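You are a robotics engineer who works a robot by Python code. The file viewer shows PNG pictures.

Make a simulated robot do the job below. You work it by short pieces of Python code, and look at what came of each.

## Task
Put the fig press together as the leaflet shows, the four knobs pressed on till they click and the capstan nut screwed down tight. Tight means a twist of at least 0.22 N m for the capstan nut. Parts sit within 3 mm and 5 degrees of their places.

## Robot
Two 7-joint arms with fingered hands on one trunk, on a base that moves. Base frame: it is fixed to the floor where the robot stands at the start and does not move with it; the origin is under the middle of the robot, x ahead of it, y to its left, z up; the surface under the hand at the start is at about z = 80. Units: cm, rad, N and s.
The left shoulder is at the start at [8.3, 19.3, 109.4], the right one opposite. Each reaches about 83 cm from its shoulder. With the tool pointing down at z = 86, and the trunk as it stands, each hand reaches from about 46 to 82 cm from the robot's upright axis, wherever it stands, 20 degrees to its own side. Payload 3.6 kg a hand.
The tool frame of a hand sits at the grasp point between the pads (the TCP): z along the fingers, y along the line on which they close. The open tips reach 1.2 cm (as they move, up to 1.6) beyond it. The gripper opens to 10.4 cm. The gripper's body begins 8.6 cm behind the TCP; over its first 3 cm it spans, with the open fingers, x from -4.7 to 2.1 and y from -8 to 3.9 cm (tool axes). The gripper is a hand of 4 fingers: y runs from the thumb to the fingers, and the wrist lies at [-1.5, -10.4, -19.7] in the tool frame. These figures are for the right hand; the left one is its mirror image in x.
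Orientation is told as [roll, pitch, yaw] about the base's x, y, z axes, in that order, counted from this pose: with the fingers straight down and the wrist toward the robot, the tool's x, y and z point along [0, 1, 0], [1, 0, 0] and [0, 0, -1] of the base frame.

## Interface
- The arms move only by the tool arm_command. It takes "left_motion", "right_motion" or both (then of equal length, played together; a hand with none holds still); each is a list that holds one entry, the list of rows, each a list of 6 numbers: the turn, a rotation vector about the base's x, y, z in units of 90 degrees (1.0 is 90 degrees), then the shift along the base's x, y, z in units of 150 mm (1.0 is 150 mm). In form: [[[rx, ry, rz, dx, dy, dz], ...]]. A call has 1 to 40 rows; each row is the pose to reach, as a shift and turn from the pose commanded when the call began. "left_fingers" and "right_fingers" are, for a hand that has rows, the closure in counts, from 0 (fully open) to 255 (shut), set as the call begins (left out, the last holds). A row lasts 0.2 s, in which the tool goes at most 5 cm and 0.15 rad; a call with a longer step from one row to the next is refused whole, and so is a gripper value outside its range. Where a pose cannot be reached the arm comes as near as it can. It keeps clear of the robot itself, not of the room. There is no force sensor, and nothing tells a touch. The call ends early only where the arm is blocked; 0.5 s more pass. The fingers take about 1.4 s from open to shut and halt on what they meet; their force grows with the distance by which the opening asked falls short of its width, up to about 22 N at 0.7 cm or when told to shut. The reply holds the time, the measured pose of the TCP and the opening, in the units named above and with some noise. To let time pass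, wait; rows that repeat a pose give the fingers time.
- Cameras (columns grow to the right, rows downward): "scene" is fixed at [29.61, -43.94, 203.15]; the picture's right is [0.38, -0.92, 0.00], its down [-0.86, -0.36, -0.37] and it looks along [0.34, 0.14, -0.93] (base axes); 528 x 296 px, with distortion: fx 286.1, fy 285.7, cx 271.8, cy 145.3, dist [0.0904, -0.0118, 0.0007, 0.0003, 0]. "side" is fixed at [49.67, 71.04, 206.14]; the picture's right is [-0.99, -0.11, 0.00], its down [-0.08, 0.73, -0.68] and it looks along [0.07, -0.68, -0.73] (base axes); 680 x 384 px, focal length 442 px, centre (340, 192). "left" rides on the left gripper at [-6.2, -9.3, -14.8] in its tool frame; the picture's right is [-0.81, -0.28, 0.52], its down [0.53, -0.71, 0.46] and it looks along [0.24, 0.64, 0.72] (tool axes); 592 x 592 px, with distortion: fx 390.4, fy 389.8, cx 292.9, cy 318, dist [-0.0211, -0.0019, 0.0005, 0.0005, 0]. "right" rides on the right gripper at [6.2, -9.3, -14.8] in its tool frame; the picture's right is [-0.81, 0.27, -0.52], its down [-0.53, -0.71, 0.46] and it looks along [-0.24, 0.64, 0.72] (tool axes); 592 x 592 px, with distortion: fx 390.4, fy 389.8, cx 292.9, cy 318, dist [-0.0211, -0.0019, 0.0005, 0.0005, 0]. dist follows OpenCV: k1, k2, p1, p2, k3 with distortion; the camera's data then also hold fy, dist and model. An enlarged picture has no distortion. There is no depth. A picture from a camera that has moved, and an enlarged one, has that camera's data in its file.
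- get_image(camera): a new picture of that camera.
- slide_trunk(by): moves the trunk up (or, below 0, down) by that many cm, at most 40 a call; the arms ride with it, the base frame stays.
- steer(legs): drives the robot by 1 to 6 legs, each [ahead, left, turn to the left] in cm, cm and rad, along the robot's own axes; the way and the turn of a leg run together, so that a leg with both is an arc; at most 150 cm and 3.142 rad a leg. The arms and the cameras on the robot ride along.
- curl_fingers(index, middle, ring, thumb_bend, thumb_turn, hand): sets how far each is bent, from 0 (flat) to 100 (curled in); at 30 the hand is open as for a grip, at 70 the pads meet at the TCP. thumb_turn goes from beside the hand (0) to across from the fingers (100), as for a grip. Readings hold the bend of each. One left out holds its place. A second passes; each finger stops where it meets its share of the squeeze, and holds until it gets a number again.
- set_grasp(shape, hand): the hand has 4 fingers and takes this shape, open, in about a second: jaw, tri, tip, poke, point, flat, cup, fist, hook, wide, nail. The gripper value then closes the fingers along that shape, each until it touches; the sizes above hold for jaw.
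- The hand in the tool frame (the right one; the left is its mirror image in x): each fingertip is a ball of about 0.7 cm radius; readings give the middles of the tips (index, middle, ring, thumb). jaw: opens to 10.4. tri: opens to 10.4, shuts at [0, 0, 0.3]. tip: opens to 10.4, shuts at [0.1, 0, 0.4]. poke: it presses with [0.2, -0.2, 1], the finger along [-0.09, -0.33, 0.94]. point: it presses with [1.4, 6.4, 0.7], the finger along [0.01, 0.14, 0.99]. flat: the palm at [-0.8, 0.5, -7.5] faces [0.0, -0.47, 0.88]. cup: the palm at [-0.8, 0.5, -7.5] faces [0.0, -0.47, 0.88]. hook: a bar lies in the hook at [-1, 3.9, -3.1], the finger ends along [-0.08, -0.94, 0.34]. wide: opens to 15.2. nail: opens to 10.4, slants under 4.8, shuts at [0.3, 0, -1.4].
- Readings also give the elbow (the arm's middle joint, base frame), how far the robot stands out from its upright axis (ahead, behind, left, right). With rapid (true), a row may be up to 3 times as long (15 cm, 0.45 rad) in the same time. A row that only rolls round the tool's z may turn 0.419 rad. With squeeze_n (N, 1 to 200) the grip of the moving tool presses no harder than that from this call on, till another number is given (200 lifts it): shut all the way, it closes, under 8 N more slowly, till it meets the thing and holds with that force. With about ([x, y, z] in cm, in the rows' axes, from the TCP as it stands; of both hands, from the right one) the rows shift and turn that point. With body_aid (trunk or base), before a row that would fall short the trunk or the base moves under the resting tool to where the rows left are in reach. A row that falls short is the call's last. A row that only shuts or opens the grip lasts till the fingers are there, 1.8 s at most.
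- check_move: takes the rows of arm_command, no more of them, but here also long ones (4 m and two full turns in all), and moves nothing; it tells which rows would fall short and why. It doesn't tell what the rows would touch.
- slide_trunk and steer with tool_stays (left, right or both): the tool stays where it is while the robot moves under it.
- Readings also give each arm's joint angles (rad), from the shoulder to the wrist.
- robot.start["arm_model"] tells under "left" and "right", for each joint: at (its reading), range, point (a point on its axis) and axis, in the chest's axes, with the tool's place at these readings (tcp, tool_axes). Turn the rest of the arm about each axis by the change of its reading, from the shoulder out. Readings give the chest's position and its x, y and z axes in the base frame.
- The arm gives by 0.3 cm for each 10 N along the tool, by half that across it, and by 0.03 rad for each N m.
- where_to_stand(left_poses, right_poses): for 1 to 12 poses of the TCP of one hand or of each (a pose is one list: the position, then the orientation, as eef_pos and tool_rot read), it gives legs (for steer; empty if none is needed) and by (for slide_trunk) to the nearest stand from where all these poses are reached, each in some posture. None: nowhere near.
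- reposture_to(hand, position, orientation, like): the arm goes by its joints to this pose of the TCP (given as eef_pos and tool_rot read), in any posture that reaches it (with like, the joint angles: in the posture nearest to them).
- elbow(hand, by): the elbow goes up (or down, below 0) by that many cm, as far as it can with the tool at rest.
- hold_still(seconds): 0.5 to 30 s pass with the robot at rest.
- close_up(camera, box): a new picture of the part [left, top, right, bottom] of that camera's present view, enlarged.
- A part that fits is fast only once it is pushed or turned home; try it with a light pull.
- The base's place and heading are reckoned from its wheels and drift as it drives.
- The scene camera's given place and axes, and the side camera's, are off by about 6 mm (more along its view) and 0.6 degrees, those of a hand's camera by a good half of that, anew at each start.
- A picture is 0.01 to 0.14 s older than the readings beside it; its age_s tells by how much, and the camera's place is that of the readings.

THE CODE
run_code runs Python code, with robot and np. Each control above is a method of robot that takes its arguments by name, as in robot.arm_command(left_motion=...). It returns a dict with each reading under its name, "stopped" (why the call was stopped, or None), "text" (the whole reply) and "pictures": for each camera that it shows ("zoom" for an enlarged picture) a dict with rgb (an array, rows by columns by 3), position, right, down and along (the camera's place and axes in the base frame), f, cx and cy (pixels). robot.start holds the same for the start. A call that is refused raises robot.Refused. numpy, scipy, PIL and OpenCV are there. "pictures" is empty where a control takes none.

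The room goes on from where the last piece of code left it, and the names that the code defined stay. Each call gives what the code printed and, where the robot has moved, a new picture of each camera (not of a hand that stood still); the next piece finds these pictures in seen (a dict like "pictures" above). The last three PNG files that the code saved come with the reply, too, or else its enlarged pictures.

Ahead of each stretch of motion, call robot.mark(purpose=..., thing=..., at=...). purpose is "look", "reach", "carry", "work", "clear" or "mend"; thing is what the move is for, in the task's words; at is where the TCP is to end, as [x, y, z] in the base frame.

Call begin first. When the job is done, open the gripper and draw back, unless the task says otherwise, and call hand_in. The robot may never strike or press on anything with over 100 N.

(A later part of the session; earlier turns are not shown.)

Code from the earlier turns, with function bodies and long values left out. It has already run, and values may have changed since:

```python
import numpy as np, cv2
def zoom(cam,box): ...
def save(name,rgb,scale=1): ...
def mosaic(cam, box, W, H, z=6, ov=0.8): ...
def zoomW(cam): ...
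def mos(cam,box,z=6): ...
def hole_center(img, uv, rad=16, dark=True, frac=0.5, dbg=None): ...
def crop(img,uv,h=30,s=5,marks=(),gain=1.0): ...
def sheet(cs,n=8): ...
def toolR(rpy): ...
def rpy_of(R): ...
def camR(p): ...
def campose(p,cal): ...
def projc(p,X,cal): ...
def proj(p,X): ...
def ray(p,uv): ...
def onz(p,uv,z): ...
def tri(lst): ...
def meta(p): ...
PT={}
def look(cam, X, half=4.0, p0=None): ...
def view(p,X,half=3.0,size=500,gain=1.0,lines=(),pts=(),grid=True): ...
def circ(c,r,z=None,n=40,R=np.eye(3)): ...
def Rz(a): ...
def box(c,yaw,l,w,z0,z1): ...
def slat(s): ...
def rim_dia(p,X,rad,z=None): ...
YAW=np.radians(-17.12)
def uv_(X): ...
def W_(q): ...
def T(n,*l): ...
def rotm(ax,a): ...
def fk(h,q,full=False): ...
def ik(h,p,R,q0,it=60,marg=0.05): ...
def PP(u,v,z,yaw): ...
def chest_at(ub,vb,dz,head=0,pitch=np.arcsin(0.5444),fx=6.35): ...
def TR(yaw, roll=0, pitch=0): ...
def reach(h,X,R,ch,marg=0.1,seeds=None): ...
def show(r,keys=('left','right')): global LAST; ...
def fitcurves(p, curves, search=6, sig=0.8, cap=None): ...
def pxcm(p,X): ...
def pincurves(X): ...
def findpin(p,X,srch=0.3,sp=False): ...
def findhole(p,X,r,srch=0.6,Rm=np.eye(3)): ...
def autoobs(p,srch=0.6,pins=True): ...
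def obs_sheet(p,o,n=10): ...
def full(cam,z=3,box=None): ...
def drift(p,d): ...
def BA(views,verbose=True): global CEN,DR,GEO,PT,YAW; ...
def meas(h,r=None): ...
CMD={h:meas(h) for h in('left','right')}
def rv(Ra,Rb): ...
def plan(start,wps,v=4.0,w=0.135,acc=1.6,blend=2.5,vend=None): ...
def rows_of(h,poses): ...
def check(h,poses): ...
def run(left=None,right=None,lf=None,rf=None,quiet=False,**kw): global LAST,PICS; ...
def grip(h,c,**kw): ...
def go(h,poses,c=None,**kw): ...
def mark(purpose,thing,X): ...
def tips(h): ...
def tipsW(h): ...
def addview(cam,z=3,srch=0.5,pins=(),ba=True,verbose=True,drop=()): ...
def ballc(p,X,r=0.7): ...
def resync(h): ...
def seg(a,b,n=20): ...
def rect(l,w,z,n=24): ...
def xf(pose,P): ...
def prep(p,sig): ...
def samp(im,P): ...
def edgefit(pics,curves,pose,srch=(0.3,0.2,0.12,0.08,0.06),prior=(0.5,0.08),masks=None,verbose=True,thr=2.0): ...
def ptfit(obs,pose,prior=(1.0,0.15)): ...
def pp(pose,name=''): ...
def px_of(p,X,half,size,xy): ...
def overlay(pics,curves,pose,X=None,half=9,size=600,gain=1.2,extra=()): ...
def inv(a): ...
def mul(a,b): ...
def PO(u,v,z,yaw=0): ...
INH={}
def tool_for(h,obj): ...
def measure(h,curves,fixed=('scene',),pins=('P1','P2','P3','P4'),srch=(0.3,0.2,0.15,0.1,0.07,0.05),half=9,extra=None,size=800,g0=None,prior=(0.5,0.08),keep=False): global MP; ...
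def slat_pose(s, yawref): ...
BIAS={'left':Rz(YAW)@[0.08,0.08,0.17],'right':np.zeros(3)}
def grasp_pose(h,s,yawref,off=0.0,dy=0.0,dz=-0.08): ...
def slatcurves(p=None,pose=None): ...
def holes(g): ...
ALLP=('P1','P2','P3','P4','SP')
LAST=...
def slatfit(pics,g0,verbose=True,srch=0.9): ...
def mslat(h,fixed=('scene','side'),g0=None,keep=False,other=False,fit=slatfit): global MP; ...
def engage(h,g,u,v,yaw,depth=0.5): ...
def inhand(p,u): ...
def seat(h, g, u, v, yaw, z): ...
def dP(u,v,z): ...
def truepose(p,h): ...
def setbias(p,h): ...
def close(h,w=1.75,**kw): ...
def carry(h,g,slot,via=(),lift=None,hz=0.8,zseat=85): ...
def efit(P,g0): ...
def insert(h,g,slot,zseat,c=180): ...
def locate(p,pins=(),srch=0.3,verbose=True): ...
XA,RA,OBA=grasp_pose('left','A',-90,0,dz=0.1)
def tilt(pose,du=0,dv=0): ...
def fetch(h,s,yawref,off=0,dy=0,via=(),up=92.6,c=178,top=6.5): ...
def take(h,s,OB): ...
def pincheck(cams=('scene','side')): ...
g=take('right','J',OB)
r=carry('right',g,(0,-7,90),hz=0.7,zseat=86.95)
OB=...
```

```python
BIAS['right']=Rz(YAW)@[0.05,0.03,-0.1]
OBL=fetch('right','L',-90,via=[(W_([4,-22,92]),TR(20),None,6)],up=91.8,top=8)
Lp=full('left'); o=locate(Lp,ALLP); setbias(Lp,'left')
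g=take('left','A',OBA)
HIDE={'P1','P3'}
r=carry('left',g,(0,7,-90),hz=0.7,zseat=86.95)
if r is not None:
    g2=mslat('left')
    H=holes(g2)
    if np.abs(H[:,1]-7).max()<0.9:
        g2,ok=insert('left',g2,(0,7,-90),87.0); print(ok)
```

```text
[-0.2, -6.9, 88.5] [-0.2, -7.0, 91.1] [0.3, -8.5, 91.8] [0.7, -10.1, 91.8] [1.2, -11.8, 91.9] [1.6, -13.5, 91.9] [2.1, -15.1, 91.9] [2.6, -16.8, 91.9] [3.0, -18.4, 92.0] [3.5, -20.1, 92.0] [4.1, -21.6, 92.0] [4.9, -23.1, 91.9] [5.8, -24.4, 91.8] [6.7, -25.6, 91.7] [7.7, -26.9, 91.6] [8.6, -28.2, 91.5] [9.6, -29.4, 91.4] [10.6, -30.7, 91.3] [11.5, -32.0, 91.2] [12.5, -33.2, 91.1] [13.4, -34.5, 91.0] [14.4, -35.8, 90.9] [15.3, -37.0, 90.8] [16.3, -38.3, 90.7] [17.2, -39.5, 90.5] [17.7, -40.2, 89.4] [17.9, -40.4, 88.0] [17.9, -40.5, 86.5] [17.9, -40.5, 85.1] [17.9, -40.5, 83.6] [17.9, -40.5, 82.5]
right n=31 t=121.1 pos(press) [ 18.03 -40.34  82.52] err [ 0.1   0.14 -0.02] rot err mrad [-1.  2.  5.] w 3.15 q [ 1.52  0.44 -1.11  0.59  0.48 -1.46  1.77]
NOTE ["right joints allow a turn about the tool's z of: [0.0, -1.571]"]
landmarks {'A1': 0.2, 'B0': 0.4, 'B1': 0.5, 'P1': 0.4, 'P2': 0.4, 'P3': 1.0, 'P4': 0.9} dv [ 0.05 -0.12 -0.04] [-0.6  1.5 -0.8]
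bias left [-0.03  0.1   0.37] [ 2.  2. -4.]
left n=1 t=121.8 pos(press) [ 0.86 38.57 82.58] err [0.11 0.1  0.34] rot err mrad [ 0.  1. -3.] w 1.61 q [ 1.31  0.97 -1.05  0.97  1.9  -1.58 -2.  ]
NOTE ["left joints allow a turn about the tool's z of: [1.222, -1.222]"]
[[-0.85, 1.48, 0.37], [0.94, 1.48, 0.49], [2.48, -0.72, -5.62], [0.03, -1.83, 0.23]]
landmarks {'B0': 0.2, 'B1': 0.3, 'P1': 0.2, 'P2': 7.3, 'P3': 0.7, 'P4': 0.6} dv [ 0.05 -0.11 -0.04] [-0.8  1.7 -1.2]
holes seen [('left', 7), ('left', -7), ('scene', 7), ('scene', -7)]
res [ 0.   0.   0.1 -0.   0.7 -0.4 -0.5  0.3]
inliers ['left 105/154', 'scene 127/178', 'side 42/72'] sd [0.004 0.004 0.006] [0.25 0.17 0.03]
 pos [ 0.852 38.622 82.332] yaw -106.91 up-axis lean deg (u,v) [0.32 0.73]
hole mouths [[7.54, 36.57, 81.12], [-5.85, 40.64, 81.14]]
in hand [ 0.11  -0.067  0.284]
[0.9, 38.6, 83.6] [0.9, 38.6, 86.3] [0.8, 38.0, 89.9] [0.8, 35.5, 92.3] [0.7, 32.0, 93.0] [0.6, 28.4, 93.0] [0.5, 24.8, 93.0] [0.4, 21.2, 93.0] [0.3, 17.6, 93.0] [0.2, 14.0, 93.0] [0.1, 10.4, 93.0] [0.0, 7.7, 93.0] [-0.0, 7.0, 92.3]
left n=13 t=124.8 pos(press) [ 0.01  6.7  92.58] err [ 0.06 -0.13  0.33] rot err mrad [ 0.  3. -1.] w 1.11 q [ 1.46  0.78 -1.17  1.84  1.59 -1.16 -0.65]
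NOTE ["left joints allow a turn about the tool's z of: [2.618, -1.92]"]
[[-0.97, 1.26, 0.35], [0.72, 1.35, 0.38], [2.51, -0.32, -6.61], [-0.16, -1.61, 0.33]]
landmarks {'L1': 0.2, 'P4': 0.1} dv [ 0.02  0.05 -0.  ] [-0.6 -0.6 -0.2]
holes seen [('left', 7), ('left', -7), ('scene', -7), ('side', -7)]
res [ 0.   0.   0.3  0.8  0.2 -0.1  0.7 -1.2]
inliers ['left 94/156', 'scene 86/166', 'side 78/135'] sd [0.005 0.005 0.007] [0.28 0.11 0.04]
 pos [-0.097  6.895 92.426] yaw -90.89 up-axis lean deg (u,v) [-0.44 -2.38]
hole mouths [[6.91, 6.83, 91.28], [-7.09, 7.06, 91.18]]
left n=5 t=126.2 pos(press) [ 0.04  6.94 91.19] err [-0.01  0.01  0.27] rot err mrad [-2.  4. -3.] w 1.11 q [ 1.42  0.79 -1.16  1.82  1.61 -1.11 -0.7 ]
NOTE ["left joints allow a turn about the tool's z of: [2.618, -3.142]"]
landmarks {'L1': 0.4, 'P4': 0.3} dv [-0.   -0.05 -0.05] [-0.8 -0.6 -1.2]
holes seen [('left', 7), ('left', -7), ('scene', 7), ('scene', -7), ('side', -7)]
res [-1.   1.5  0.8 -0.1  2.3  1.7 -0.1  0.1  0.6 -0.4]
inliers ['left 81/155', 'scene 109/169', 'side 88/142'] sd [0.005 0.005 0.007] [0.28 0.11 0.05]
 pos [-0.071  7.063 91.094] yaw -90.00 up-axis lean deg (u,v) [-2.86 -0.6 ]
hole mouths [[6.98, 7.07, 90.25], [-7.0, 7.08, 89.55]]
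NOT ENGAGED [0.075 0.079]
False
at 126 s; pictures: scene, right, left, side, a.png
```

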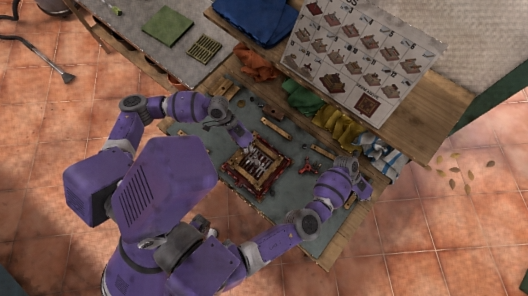

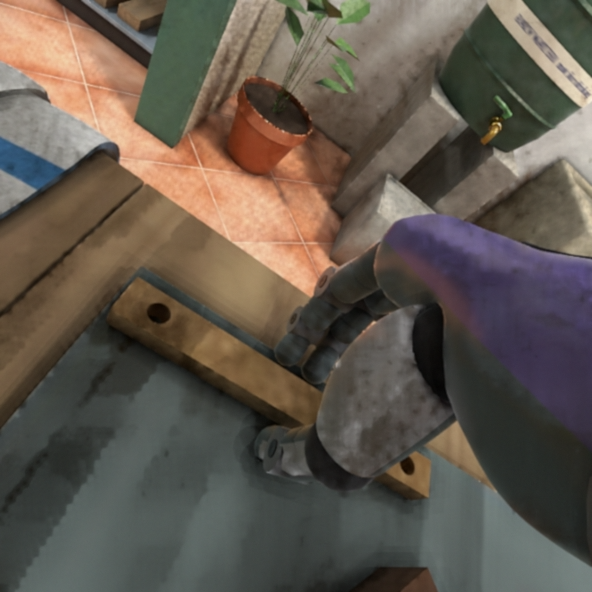

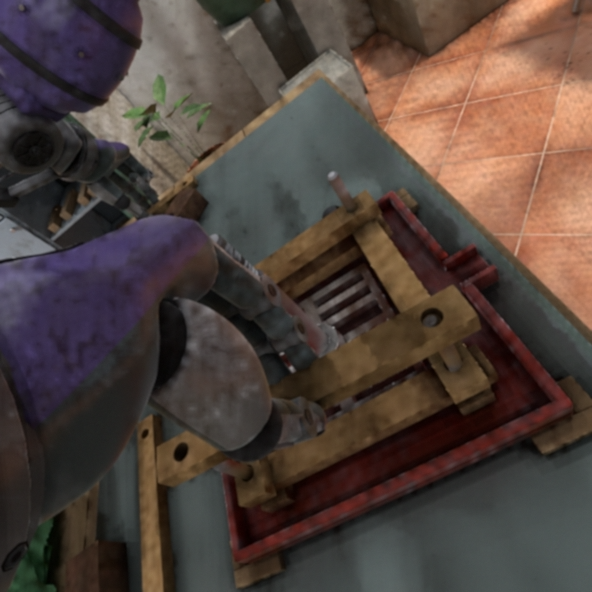

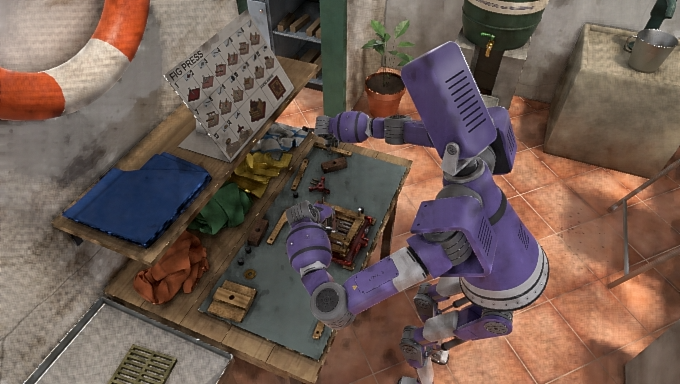

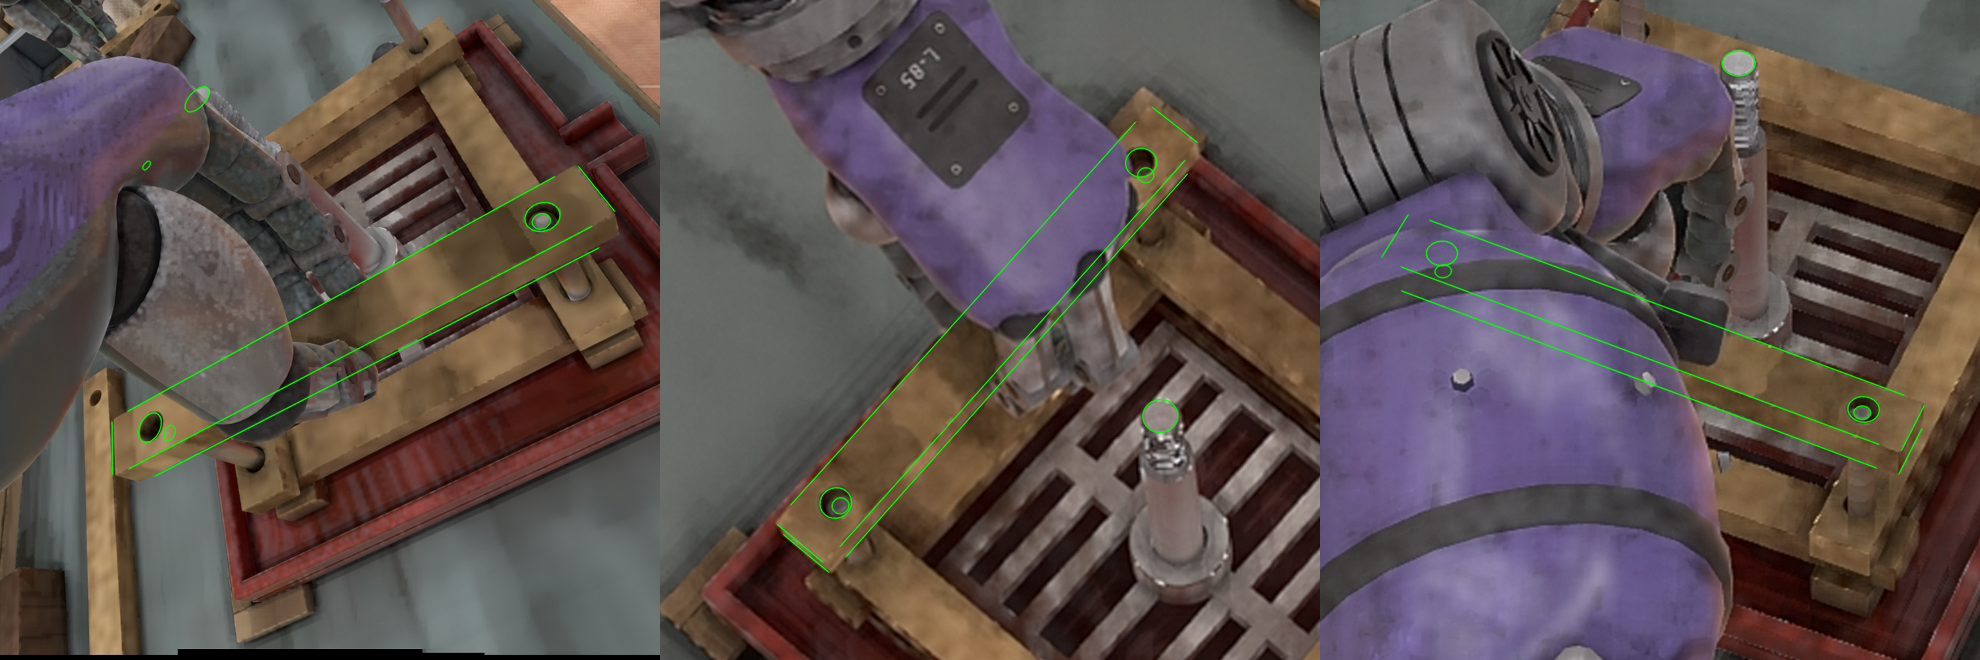

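```python
h='left'; INH[h]=mul(inv(CMD[h]),g2)
mark('mend','slat',tool_for(h,PO(0,7,90.8,-90))[0])
a=(g2[0]+dP(0.04,-0.13,0.03),g2[1])
c=tilt(PO(0,6.95,90.75,-90.2),du=-0.9)
ps=[tool_for(h,a)]+plan(tool_for(h,a),[tool_for(h,c)+(0.4,)])
r=go(h,ps); print(r['left_fingertips'])
g2=mslat(h)
```

```text
left n=4 t=127.3 pos(press) [ 0.06  6.97 90.84] err [-0.05  0.16  0.27] rot err mrad [ 1. -3. -2.] w 1.1 q [ 1.41  0.78 -1.16  1.79  1.64 -1.13 -0.73]
NOTE ["left joints allow a turn about the tool's z of: [2.618, -3.142]"]
[[-0.97, 1.26, 0.35], [0.8, 1.36, 0.33], [2.51, -0.32, -6.61], [-0.16, -1.61, 0.33]]
landmarks {'L1': 0.2, 'P4': 0.2} dv [-0.01  0.08  0.01] [-0.2 -1.   0.1]
holes seen [('left', 7), ('scene', -7), ('side', -7)]
res [-0.  -0.   0.1 -0.2  0.2  0.1]
inliers ['left 83/154', 'scene 109/170', 'side 82/137'] sd [0.005 0.005 0.007] [0.28 0.1  0.04]
 pos [ 0.041  6.996 90.643] yaw -89.51 up-axis lean deg (u,v) [ 1.14 -0.15]
hole mouths [[7.02, 7.06, 89.3], [-6.98, 6.94, 89.58]]
at 127 s; pictures: scene, left, side, a.png
```

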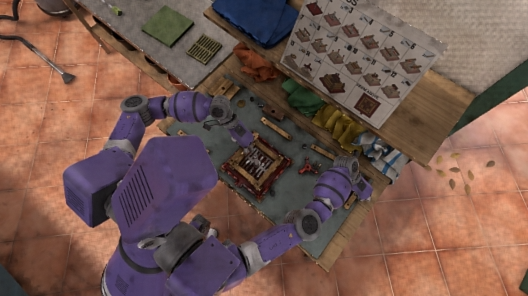

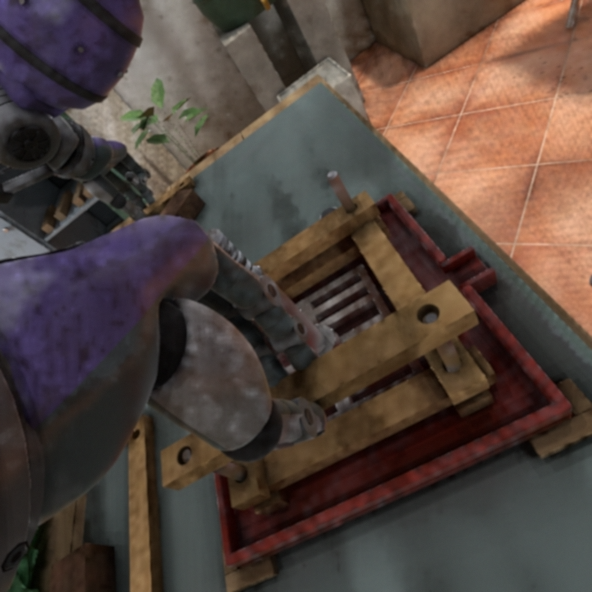

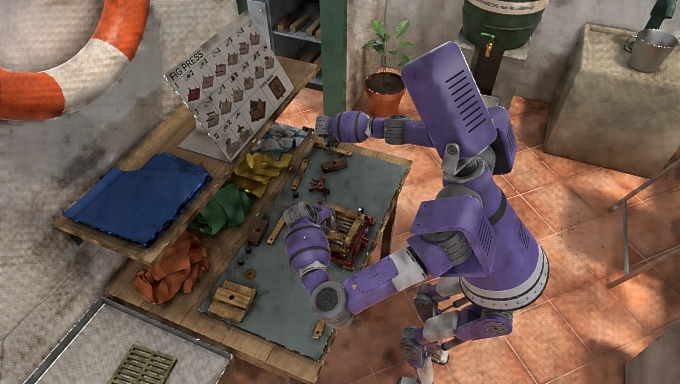

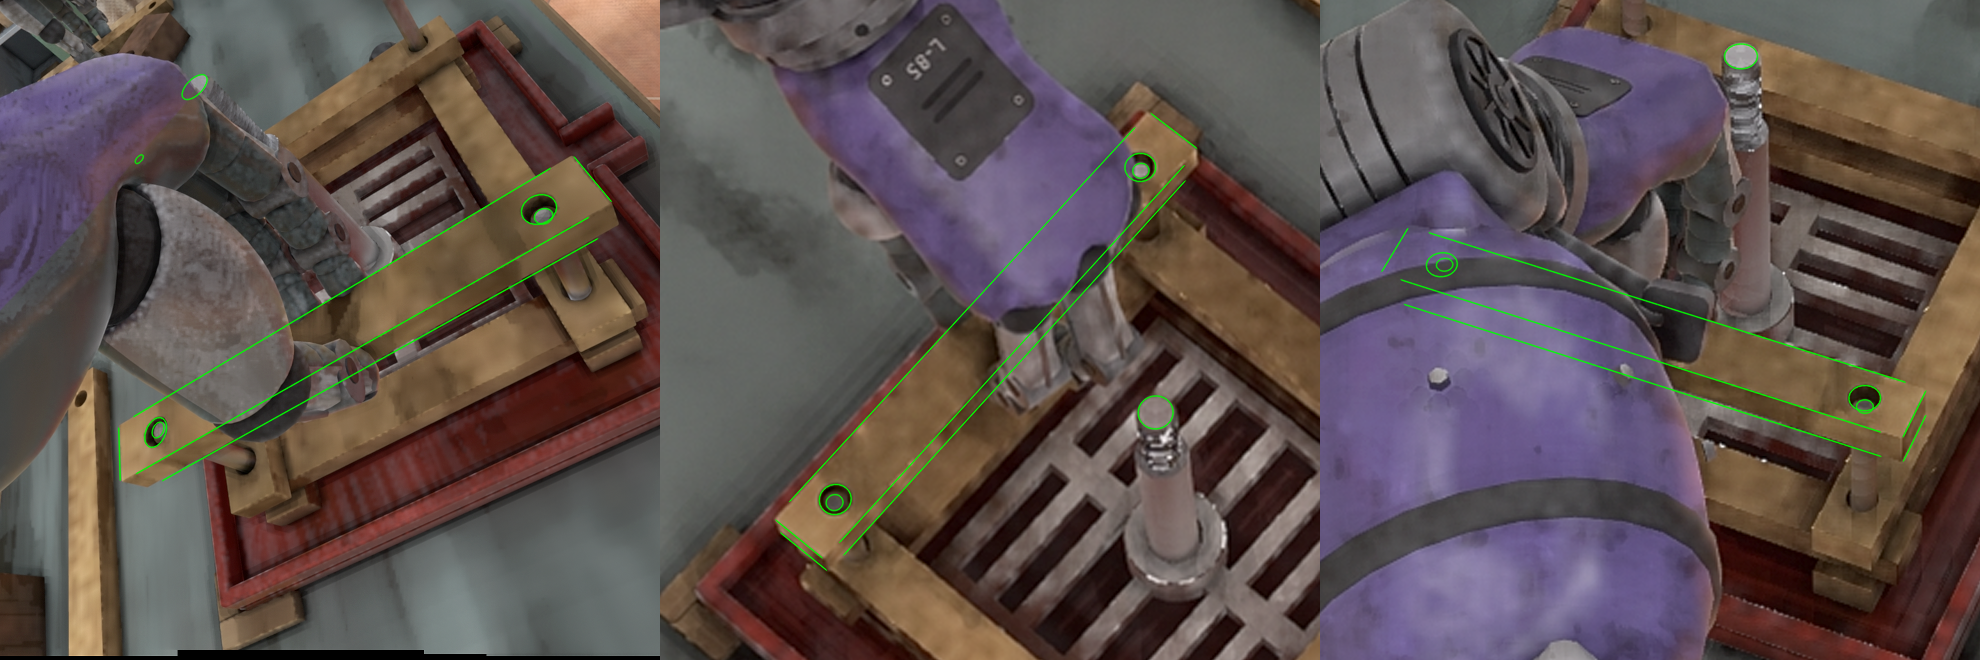

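```python
mark('carry','slat',tool_for(h,PO(0,7,87.0,-90))[0])
seat(h,g2,0,7,-90,87.0)
g=mslat(h,fit=efit)
assert abs(g[0][2]-87.0)<0.3
mark('clear','slat',CMD[h][0]+[0,0,5])
grip(h,178); HIDE=set()
def chest(): return np.array(LAST['chest position']),np.array(LAST['chest axes']).T
def armpts(h,poses,q=None):
    ch=chest(); q=np.array(LAST[h+'_joint angles']) if q is None else q
    for p,R in poses: q,e=ik(h,ch[1].T@(p-ch[0]),ch[1].T@R,q,marg=0.0)
    P=fk(h,q,True)[2]@ch[1].T+ch[0]; return P,q,e
def forearm_gap(P,X):
    a,b=P[5],P[3]; d=(b-a)/np.linalg.norm(b-a); t=np.clip((X-a)@d,0,22); r=4.8 if t<6 else 6.8
    return np.linalg.norm(X-a-t*d)-r,t
for off in(-2.5,):
    X,R,OB=grasp_pose('left','E',0,off,dz=0.1); p0,Rr=CMD['left']
    ps=plan(CMD['left'],[(np.r_[p0[:2],92.6],Rr,3.0,1.5),(W_([12,9,92.8]),TR(-30),None,5),(X+[0,0,8],R,None,4),(X,R,1.5)],v=3.8)
    P,q,e=armpts('left',ps); print(uv_(P[[1,3,5]]),q,e,forearm_gap(P,PT['SP']))
bl=(PT['blk1'],Rz(YAW+np.radians(3)))
BLK=rect(4.0,10.0,0)+[circ([0,0,0],0.87)]
Z=[look('scene',PT['blk1'],9),look('side',PT['blk1'],9)]
bl=edgefit(Z,BLK,bl,srch=(0.5,0.3,0.2,0.1,0.07)); pp(bl); print(uv_(xf(bl,[[-2,-5,0],[-2,5,0]])))
save('b.png',sheet(overlay(Z,BLK,bl),2))
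```

```text
left n=3 t=128.3 pos(press) [ 0.25  6.87 87.19] err [0.18 0.06 0.26] rot err mrad [-3.  5.  2.] w 1.07 q [ 1.34  0.76 -1.17  1.74  1.6  -1.07 -0.79]
NOTE ["left joints allow a turn about the tool's z of: [2.618, -2.094]"]
landmarks {'L0': 0.3, 'L1': 0.4, 'blk2': 0.7, 'P4': 0.2} dv [-0.12  0.03  0.04] [-0.5 -1.5 -0.2]
inliers ['left 76/141', 'scene 111/162', 'side 81/129'] sd [0.005 0.005 0.007] [0.27 0.1  0.04]
 pos [ 0.091  6.992 87.037] yaw -89.41 up-axis lean deg (u,v) [1.27 0.37]
hole mouths [[7.06, 7.06, 85.68], [-6.93, 6.91, 85.99]]
left n=1 t=129.7 pos(press) [ 0.24  6.83 87.23] err [0.17 0.02 0.3 ] rot err mrad [-1.  5.  6.] w 3.28 q [ 1.34  0.76 -1.17  1.74  1.6  -1.07 -0.79]
NOTE ["left joints allow a turn about the tool's z of: [2.618, -2.094]"]
[[-38.376  19.285 121.469]
 [-11.703  22.995 105.435]
 [  8.588   2.672 101.805]] [ 1.418  0.208 -1.25   1.149  0.434 -1.136  1.062] 0.0006596689090910526 (np.float64(5.3683823965743), np.float64(3.4357263085208003))
inliers ['scene 92/107', 'side 72/102'] sd [0.009 0.01  0.018] [0.3  0.36 0.21]
 pos [24.159 10.497 83.933] yaw 6.37 up-axis lean deg (u,v) [5.66 0.89]
[[22.739  5.307 84.155]
 [21.625 15.245 84.11 ]]
at 130 s; pictures: scene, left, side, a.png, b.png
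```

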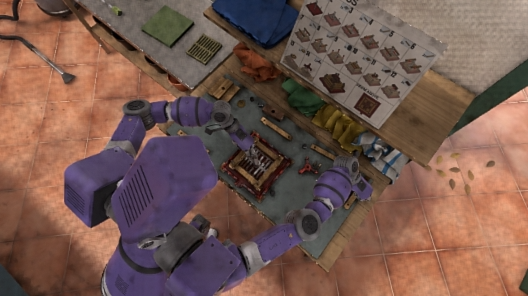

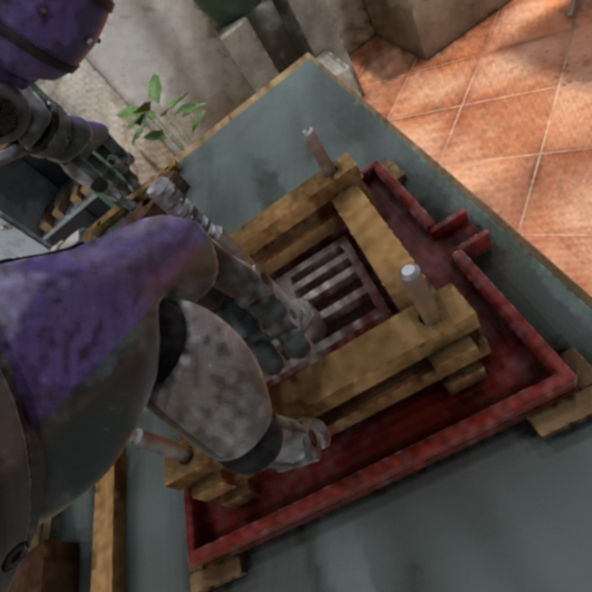

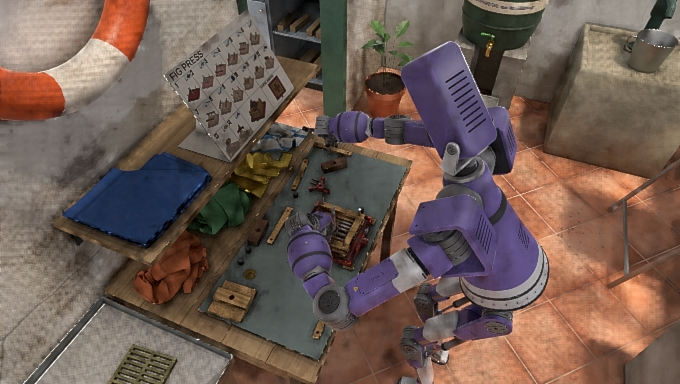

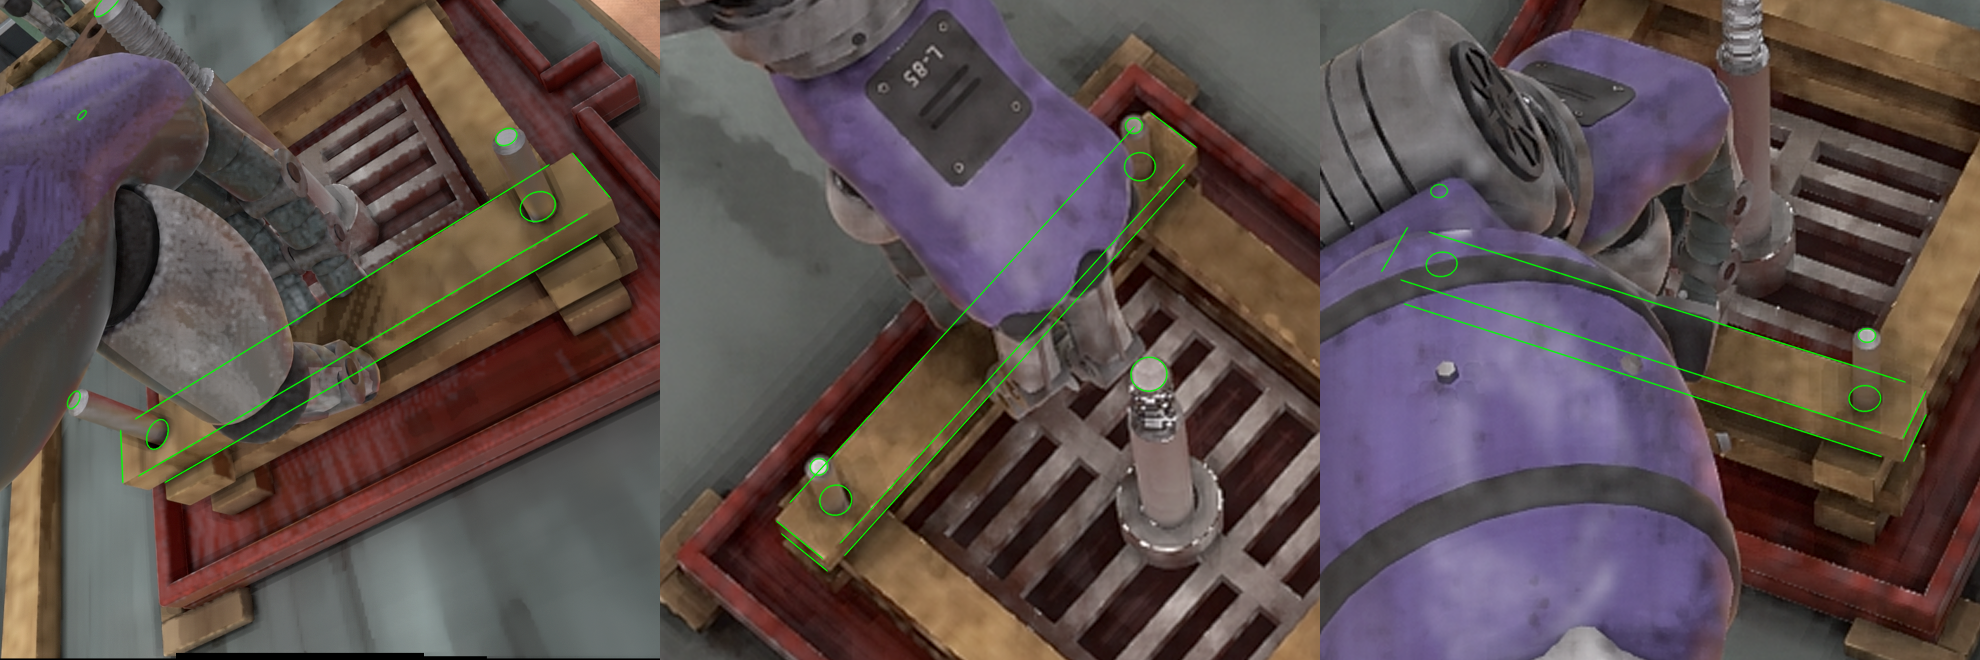

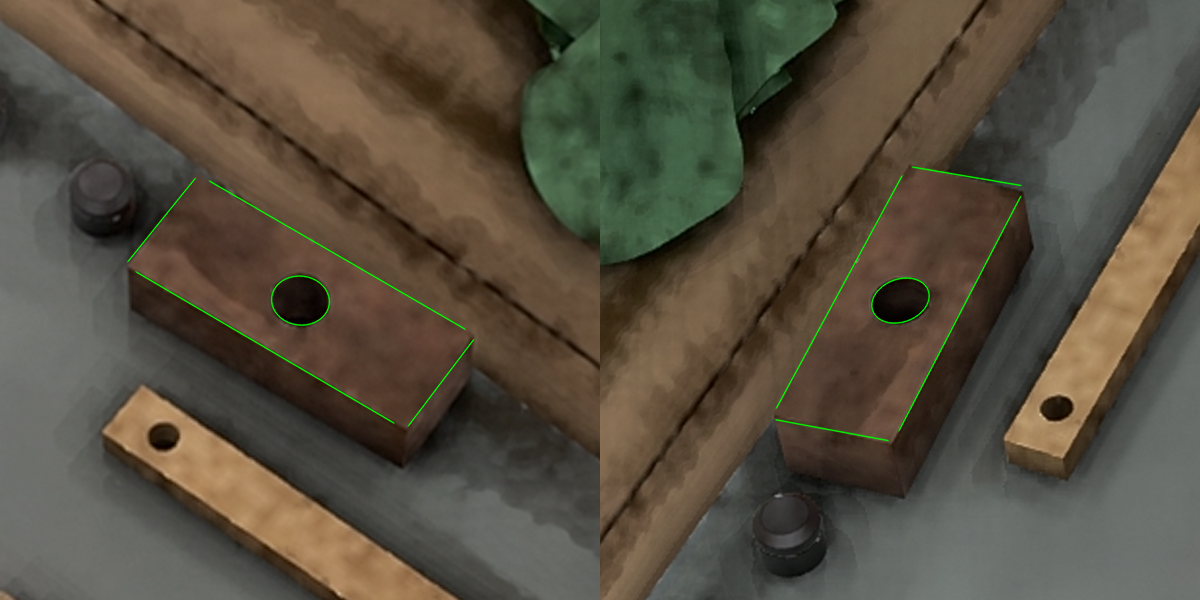

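```python
BIAS['left']=Rz(YAW)@[0.07,0.08,0.28]
OB=fetch('left','E',0,off=-2.6,via=[(W_([12,9,92.8]),TR(-30),None,5)],top=8)
g=take('left','E',OB)
```

```text
[0.1, 6.8, 88.2] [0.1, 6.8, 90.9] [0.9, 7.0, 92.6] [2.5, 7.3, 92.6] [4.0, 7.5, 92.7] [5.5, 7.8, 92.7] [7.0, 8.1, 92.7] [8.5, 8.4, 92.7] [10.0, 8.6, 92.8] [11.6, 8.5, 92.7] [13.1, 7.6, 92.3] [14.8, 6.1, 91.8] [16.4, 4.4, 91.1] [17.9, 2.8, 90.4] [18.7, 1.9, 89.1] [18.9, 1.7, 87.7] [19.0, 1.6, 86.2] [19.0, 1.6, 84.7] [19.0, 1.6, 83.3] [19.0, 1.6, 82.2]
left n=20 t=134.1 pos(press) [19.17  1.58 82.42] err [0.15 0.01 0.26] rot err mrad [-5.  3. -5.] w 3.29 q [ 1.42  0.21 -1.25  1.16  0.44 -1.14  1.06]
NOTE ["left joints allow a turn about the tool's z of: [1.222, -0.873]"]
left n=1 t=135.6 pos(press) [19.18  1.63 82.41] err [0.17 0.05 0.25] rot err mrad [-7.  3. -5.] w 1.47 q [ 1.42  0.21 -1.24  1.16  0.44 -1.14  1.06]
NOTE ["left joints allow a turn about the tool's z of: [1.222, -0.873]"]
[[-1.0, 1.38, 0.39], [0.99, 1.33, 0.37], [2.51, -0.67, -6.14], [-0.02, -1.58, 0.22]]
holes seen [('left', 7), ('left', -7), ('scene', -7), ('side', 7)]
res [-0.3 -0.2 -0.3 -0.3  0.5  2.   0.1  0.7]
inliers ['left 115/162', 'scene 84/159', 'side 122/166'] sd [0.008 0.005 0.013] [0.11 0.25 0.06]
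 pos [18.955  4.235 82.246] yaw 3.34 up-axis lean deg (u,v) [ 1.98 -0.23]
hole mouths [[18.51, 11.23, 81.09], [19.32, -2.75, 81.0]]
in hand [ 2.614 -0.12   0.147]
at 136 s; pictures: scene, left, side, a.png
```

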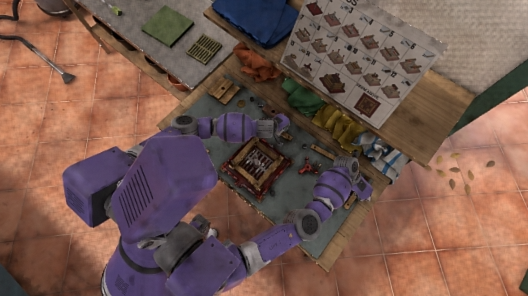

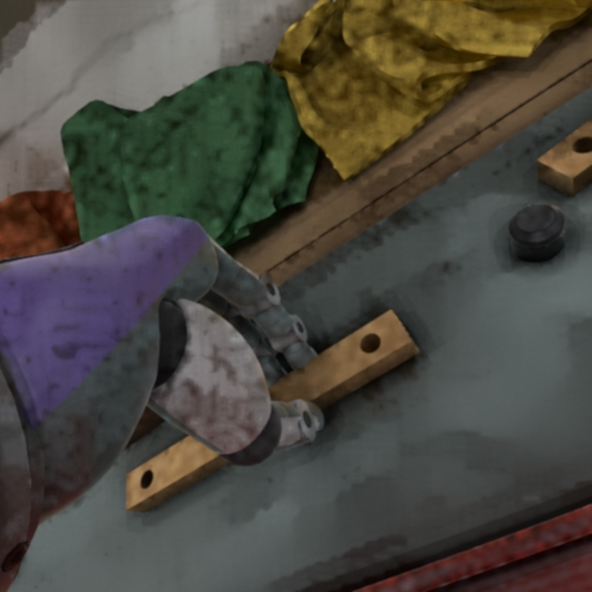

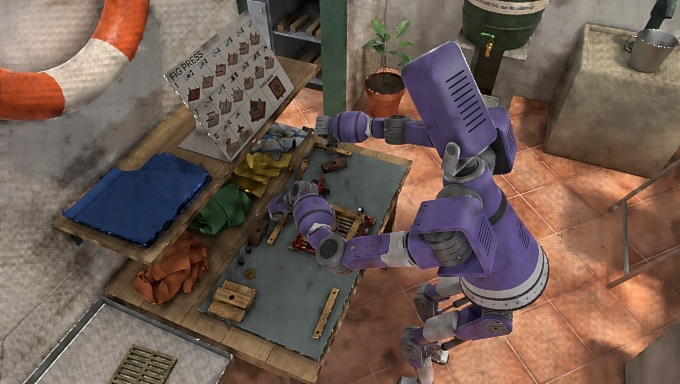

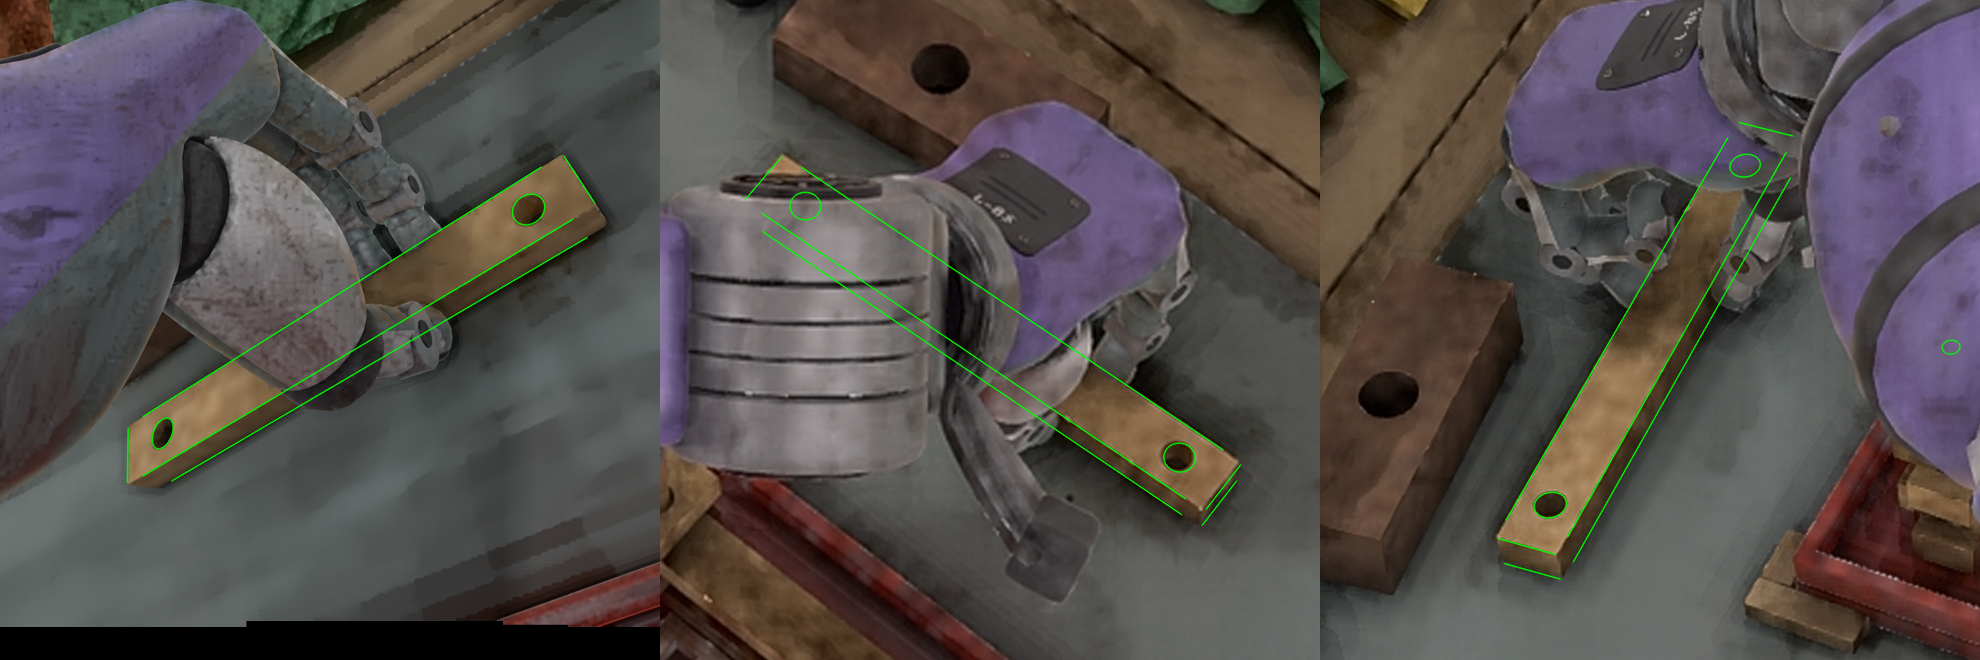

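```python
HIDE={'P1','P2'}
r=carry('left',g,(7,0,0),hz=0.7,zseat=88.15)
if r is not None:
    g2=mslat('left')
    H=holes(g2)
    if np.abs(H[:,0]-7).max()<0.9:
        g2,ok=insert('left',g2,(7,0,0),88.2,c=184); print(ok)
```

```text
[19.0, 4.2, 83.5] [19.0, 4.2, 86.1] [18.5, 4.1, 89.6] [16.5, 3.4, 92.2] [13.3, 2.2, 93.0] [10.0, 1.1, 93.0] [7.6, 0.2, 93.0] [7.0, -0.0, 92.3]
left n=8 t=137.7 pos(press) [ 6.97 -2.65 92.55] err [0.06 0.01 0.28] rot err mrad [-4. -3. -0.] w 1.42 q [ 1.44  0.32 -1.25  1.85  0.42 -1.64  1.27]
NOTE ["left joints allow a turn about the tool's z of: [2.967, -2.094]"]
[[-1.0, 1.38, 0.39], [0.99, 1.33, 0.37], [2.5, -0.51, -6.51], [-0.02, -1.58, 0.22]]
landmarks {'F0': 0.4, 'F1': 0.3, 'nut': 0.2} dv [0.07 0.03 0.03] [-0.6  0.4 -0. ]
holes seen [('left', 7), ('left', -7), ('scene', 7), ('scene', -7), ('side', 7)]
res [-0.8 -0.6 -0.4 -0.1  0.3  0.8  0.7  1.3  0.2  1.2]
inliers ['left 86/151', 'scene 103/168', 'side 85/154'] sd [0.007 0.005 0.012] [0.12 0.31 0.06]
 pos [ 6.863  0.024 92.516] yaw 0.17 up-axis lean deg (u,v) [-0.22  0.56]
hole mouths [[6.85, 7.01, 91.25], [6.89, -6.99, 91.39]]
left n=3 t=138.8 pos(press) [ 7.1  -2.71 91.17] err [ 0.07 -0.03  0.35] rot err mrad [-5.  1.  4.] w 1.41 q [ 1.42  0.31 -1.27  1.82  0.4  -1.61  1.27]
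NOTE ["left joints allow a turn about the tool's z of: [2.967, -2.269]"]
landmarks {'F0': 0.1, 'F1': 0.1, 'nut': 0.1} dv [0.03 0.01 0.02] [-0.5  0.2  0.4]
holes seen [('left', 7), ('left', -7), ('scene', 7), ('scene', -7), ('side', 7)]
res [-0.4 -0.6  0.3 -0.4 -0.5 -0.2 -0.2  0.4  0.4  1. ]
inliers ['left 99/159', 'scene 117/173', 'side 94/151'] sd [0.007 0.005 0.012] [0.12 0.27 0.06]
 pos [ 7.016  0.083 91.002] yaw -0.44 up-axis lean deg (u,v) [ 0.02 -0.26]
hole mouths [[7.07, 7.09, 89.83], [6.96, -6.91, 89.77]]
left n=3 t=139.8 pos(press) [ 7.23 -2.69 88.19] err [0.19 0.08 0.16] rot err mrad [-2. -0. -1.] w 1.43 q [ 1.39  0.31 -1.31  1.78  0.36 -1.54  1.29]
NOTE ["left joints allow a turn about the tool's z of: [2.793, -2.094]"]
landmarks {'F0': 0.1, 'F1': 0.3, 'nut': 0.3} dv [0.01 0.01 0.05] [-1.4 -0.4  0.6]
inliers ['left 79/145', 'scene 110/175', 'side 101/143'] sd [0.007 0.005 0.012] [0.12 0.28 0.06]
 pos [ 7.075  0.013 88.105] yaw 0.04 up-axis lean deg (u,v) [ 0.2  -0.14]
hole mouths [[7.07, 7.02, 86.92], [7.08, -6.98, 86.89]]
left n=1 t=141.1 pos(press) [ 7.21 -2.71 88.15] err [0.17 0.05 0.12] rot err mrad [-1. -0. -4.] w 2.86 q [ 1.38  0.31 -1.31  1.78  0.36 -1.54  1.29]
NOTE ["left joints allow a turn about the tool's z of: [2.793, -2.094]"]
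True
at 141 s; pictures: scene, left, side, a.png
```

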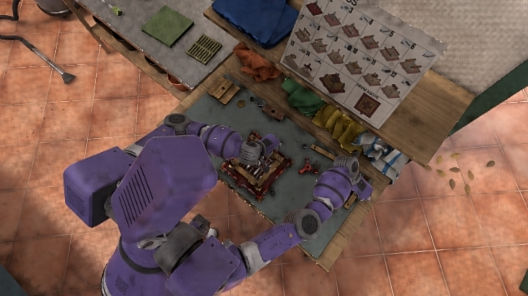

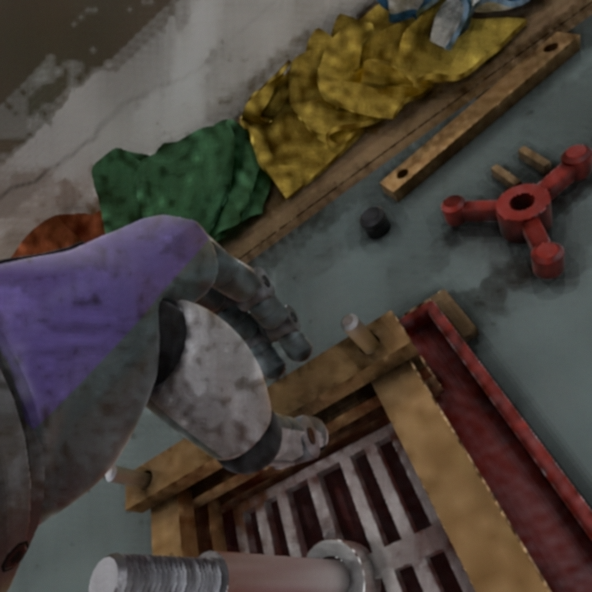

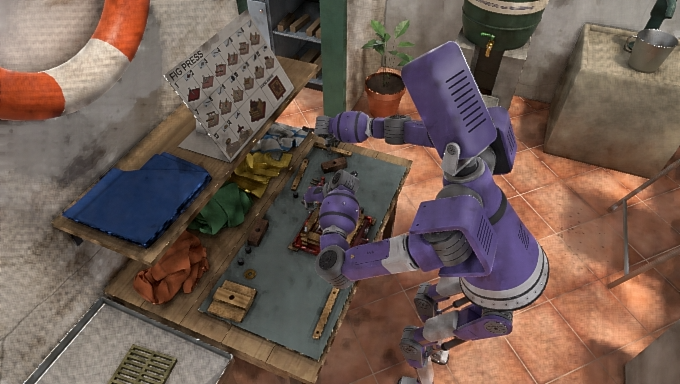

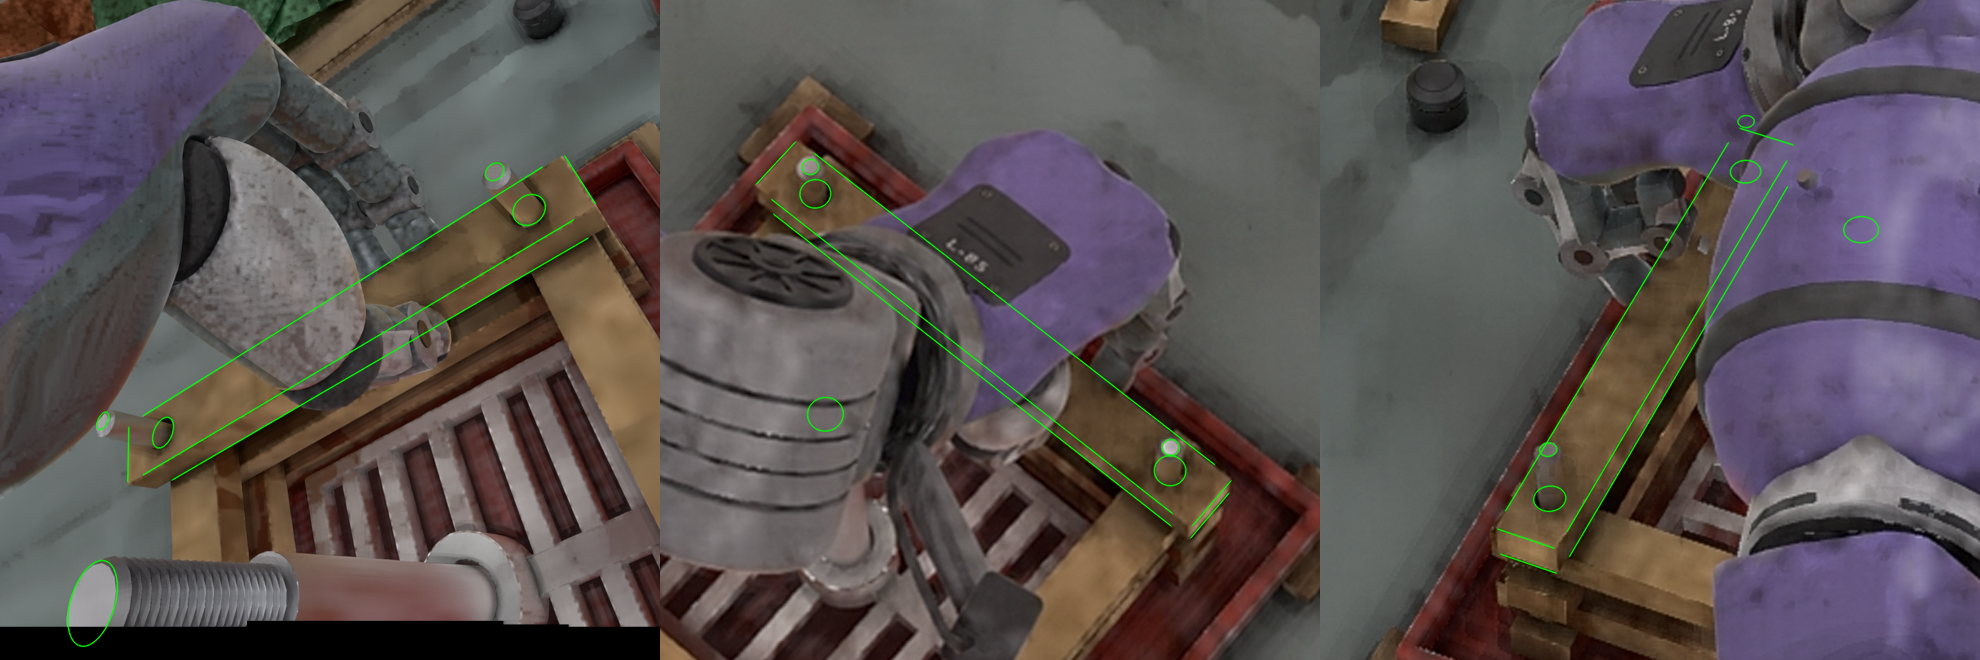

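```python
HIDE=set()
BIAS['left']=Rz(YAW)@[0.08,0.08,0.25]
OBB=fetch('left','B',0,off=0,via=[(W_([7.6,10,92.7]),TR(0),None,5),(W_([-4,26,89]),TR(0),None,4)],top=4)
Rp=full('right'); o=locate(Rp,ALLP); setbias(Rp,'right')
g=take('right','L',OBL)
```

```text
[7.0, -2.8, 89.3] [7.0, -2.6, 92.0] [7.2, 0.6, 92.6] [7.4, 4.4, 92.7] [7.2, 8.1, 92.6] [6.1, 11.6, 92.2] [4.1, 14.8, 91.6] [2.0, 17.7, 90.9] [-0.2, 20.7, 90.2] [-2.3, 23.7, 89.5] [-5.0, 26.2, 88.5] [-7.8, 27.7, 87.2] [-9.5, 28.5, 86.0] [-10.2, 28.8, 84.8] [-10.2, 28.8, 83.3] [-10.2, 28.8, 82.2]
left n=16 t=144.8 pos(press) [-10.18  28.86  82.42] err [0.05 0.02 0.23] rot err mrad [-2. -6. -0.] w 3.05 q [ 0.82  1.48 -1.23  2.36  0.12 -0.91  1.51]
NOTE ["left joints allow a turn about the tool's z of: [0.524, -1.745]"]
landmarks {'L0': 0.1} dv [0.13 0.09 0.05] [-0.6  1.  -0.2]
bias right [-0.08  0.11 -0.  ] [-1.  3.  4.]
right n=1 t=146.3 pos(press) [ 18.04 -40.34  82.5 ] err [ 0.11  0.14 -0.04] rot err mrad [-1.  2.  5.] w 1.48 q [ 1.52  0.44 -1.11  0.58  0.48 -1.45  1.77]
NOTE ["right joints allow a turn about the tool's z of: [0.0, -1.571]"]
[[0.72, 1.41, 0.38], [-0.92, 1.27, 0.29], [-2.61, -0.7, -6.03], [0.03, -1.41, 0.25]]
holes seen [('right', 7), ('right', -7), ('scene', 7), ('scene', -7), ('side', 7), ('side', -7)]
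res [ 8.1  3.3 -0.4 -0.2  2.  -0.5  1.2 -0.9 -1.5  0.1 -2.  -0.1]
inliers ['right 104/134', 'scene 112/160', 'side 131/183'] sd [0.007 0.006 0.008] [0.25 0.11 0.05]
 pos [ 17.983 -40.327  82.336] yaw -91.37 up-axis lean deg (u,v) [-0.14 -1.17]
hole mouths [[24.98, -40.47, 81.15], [10.99, -40.13, 81.12]]
in hand [-0.059 -0.012  0.164]
at 146 s; pictures: scene, right, left, side, a.png
```

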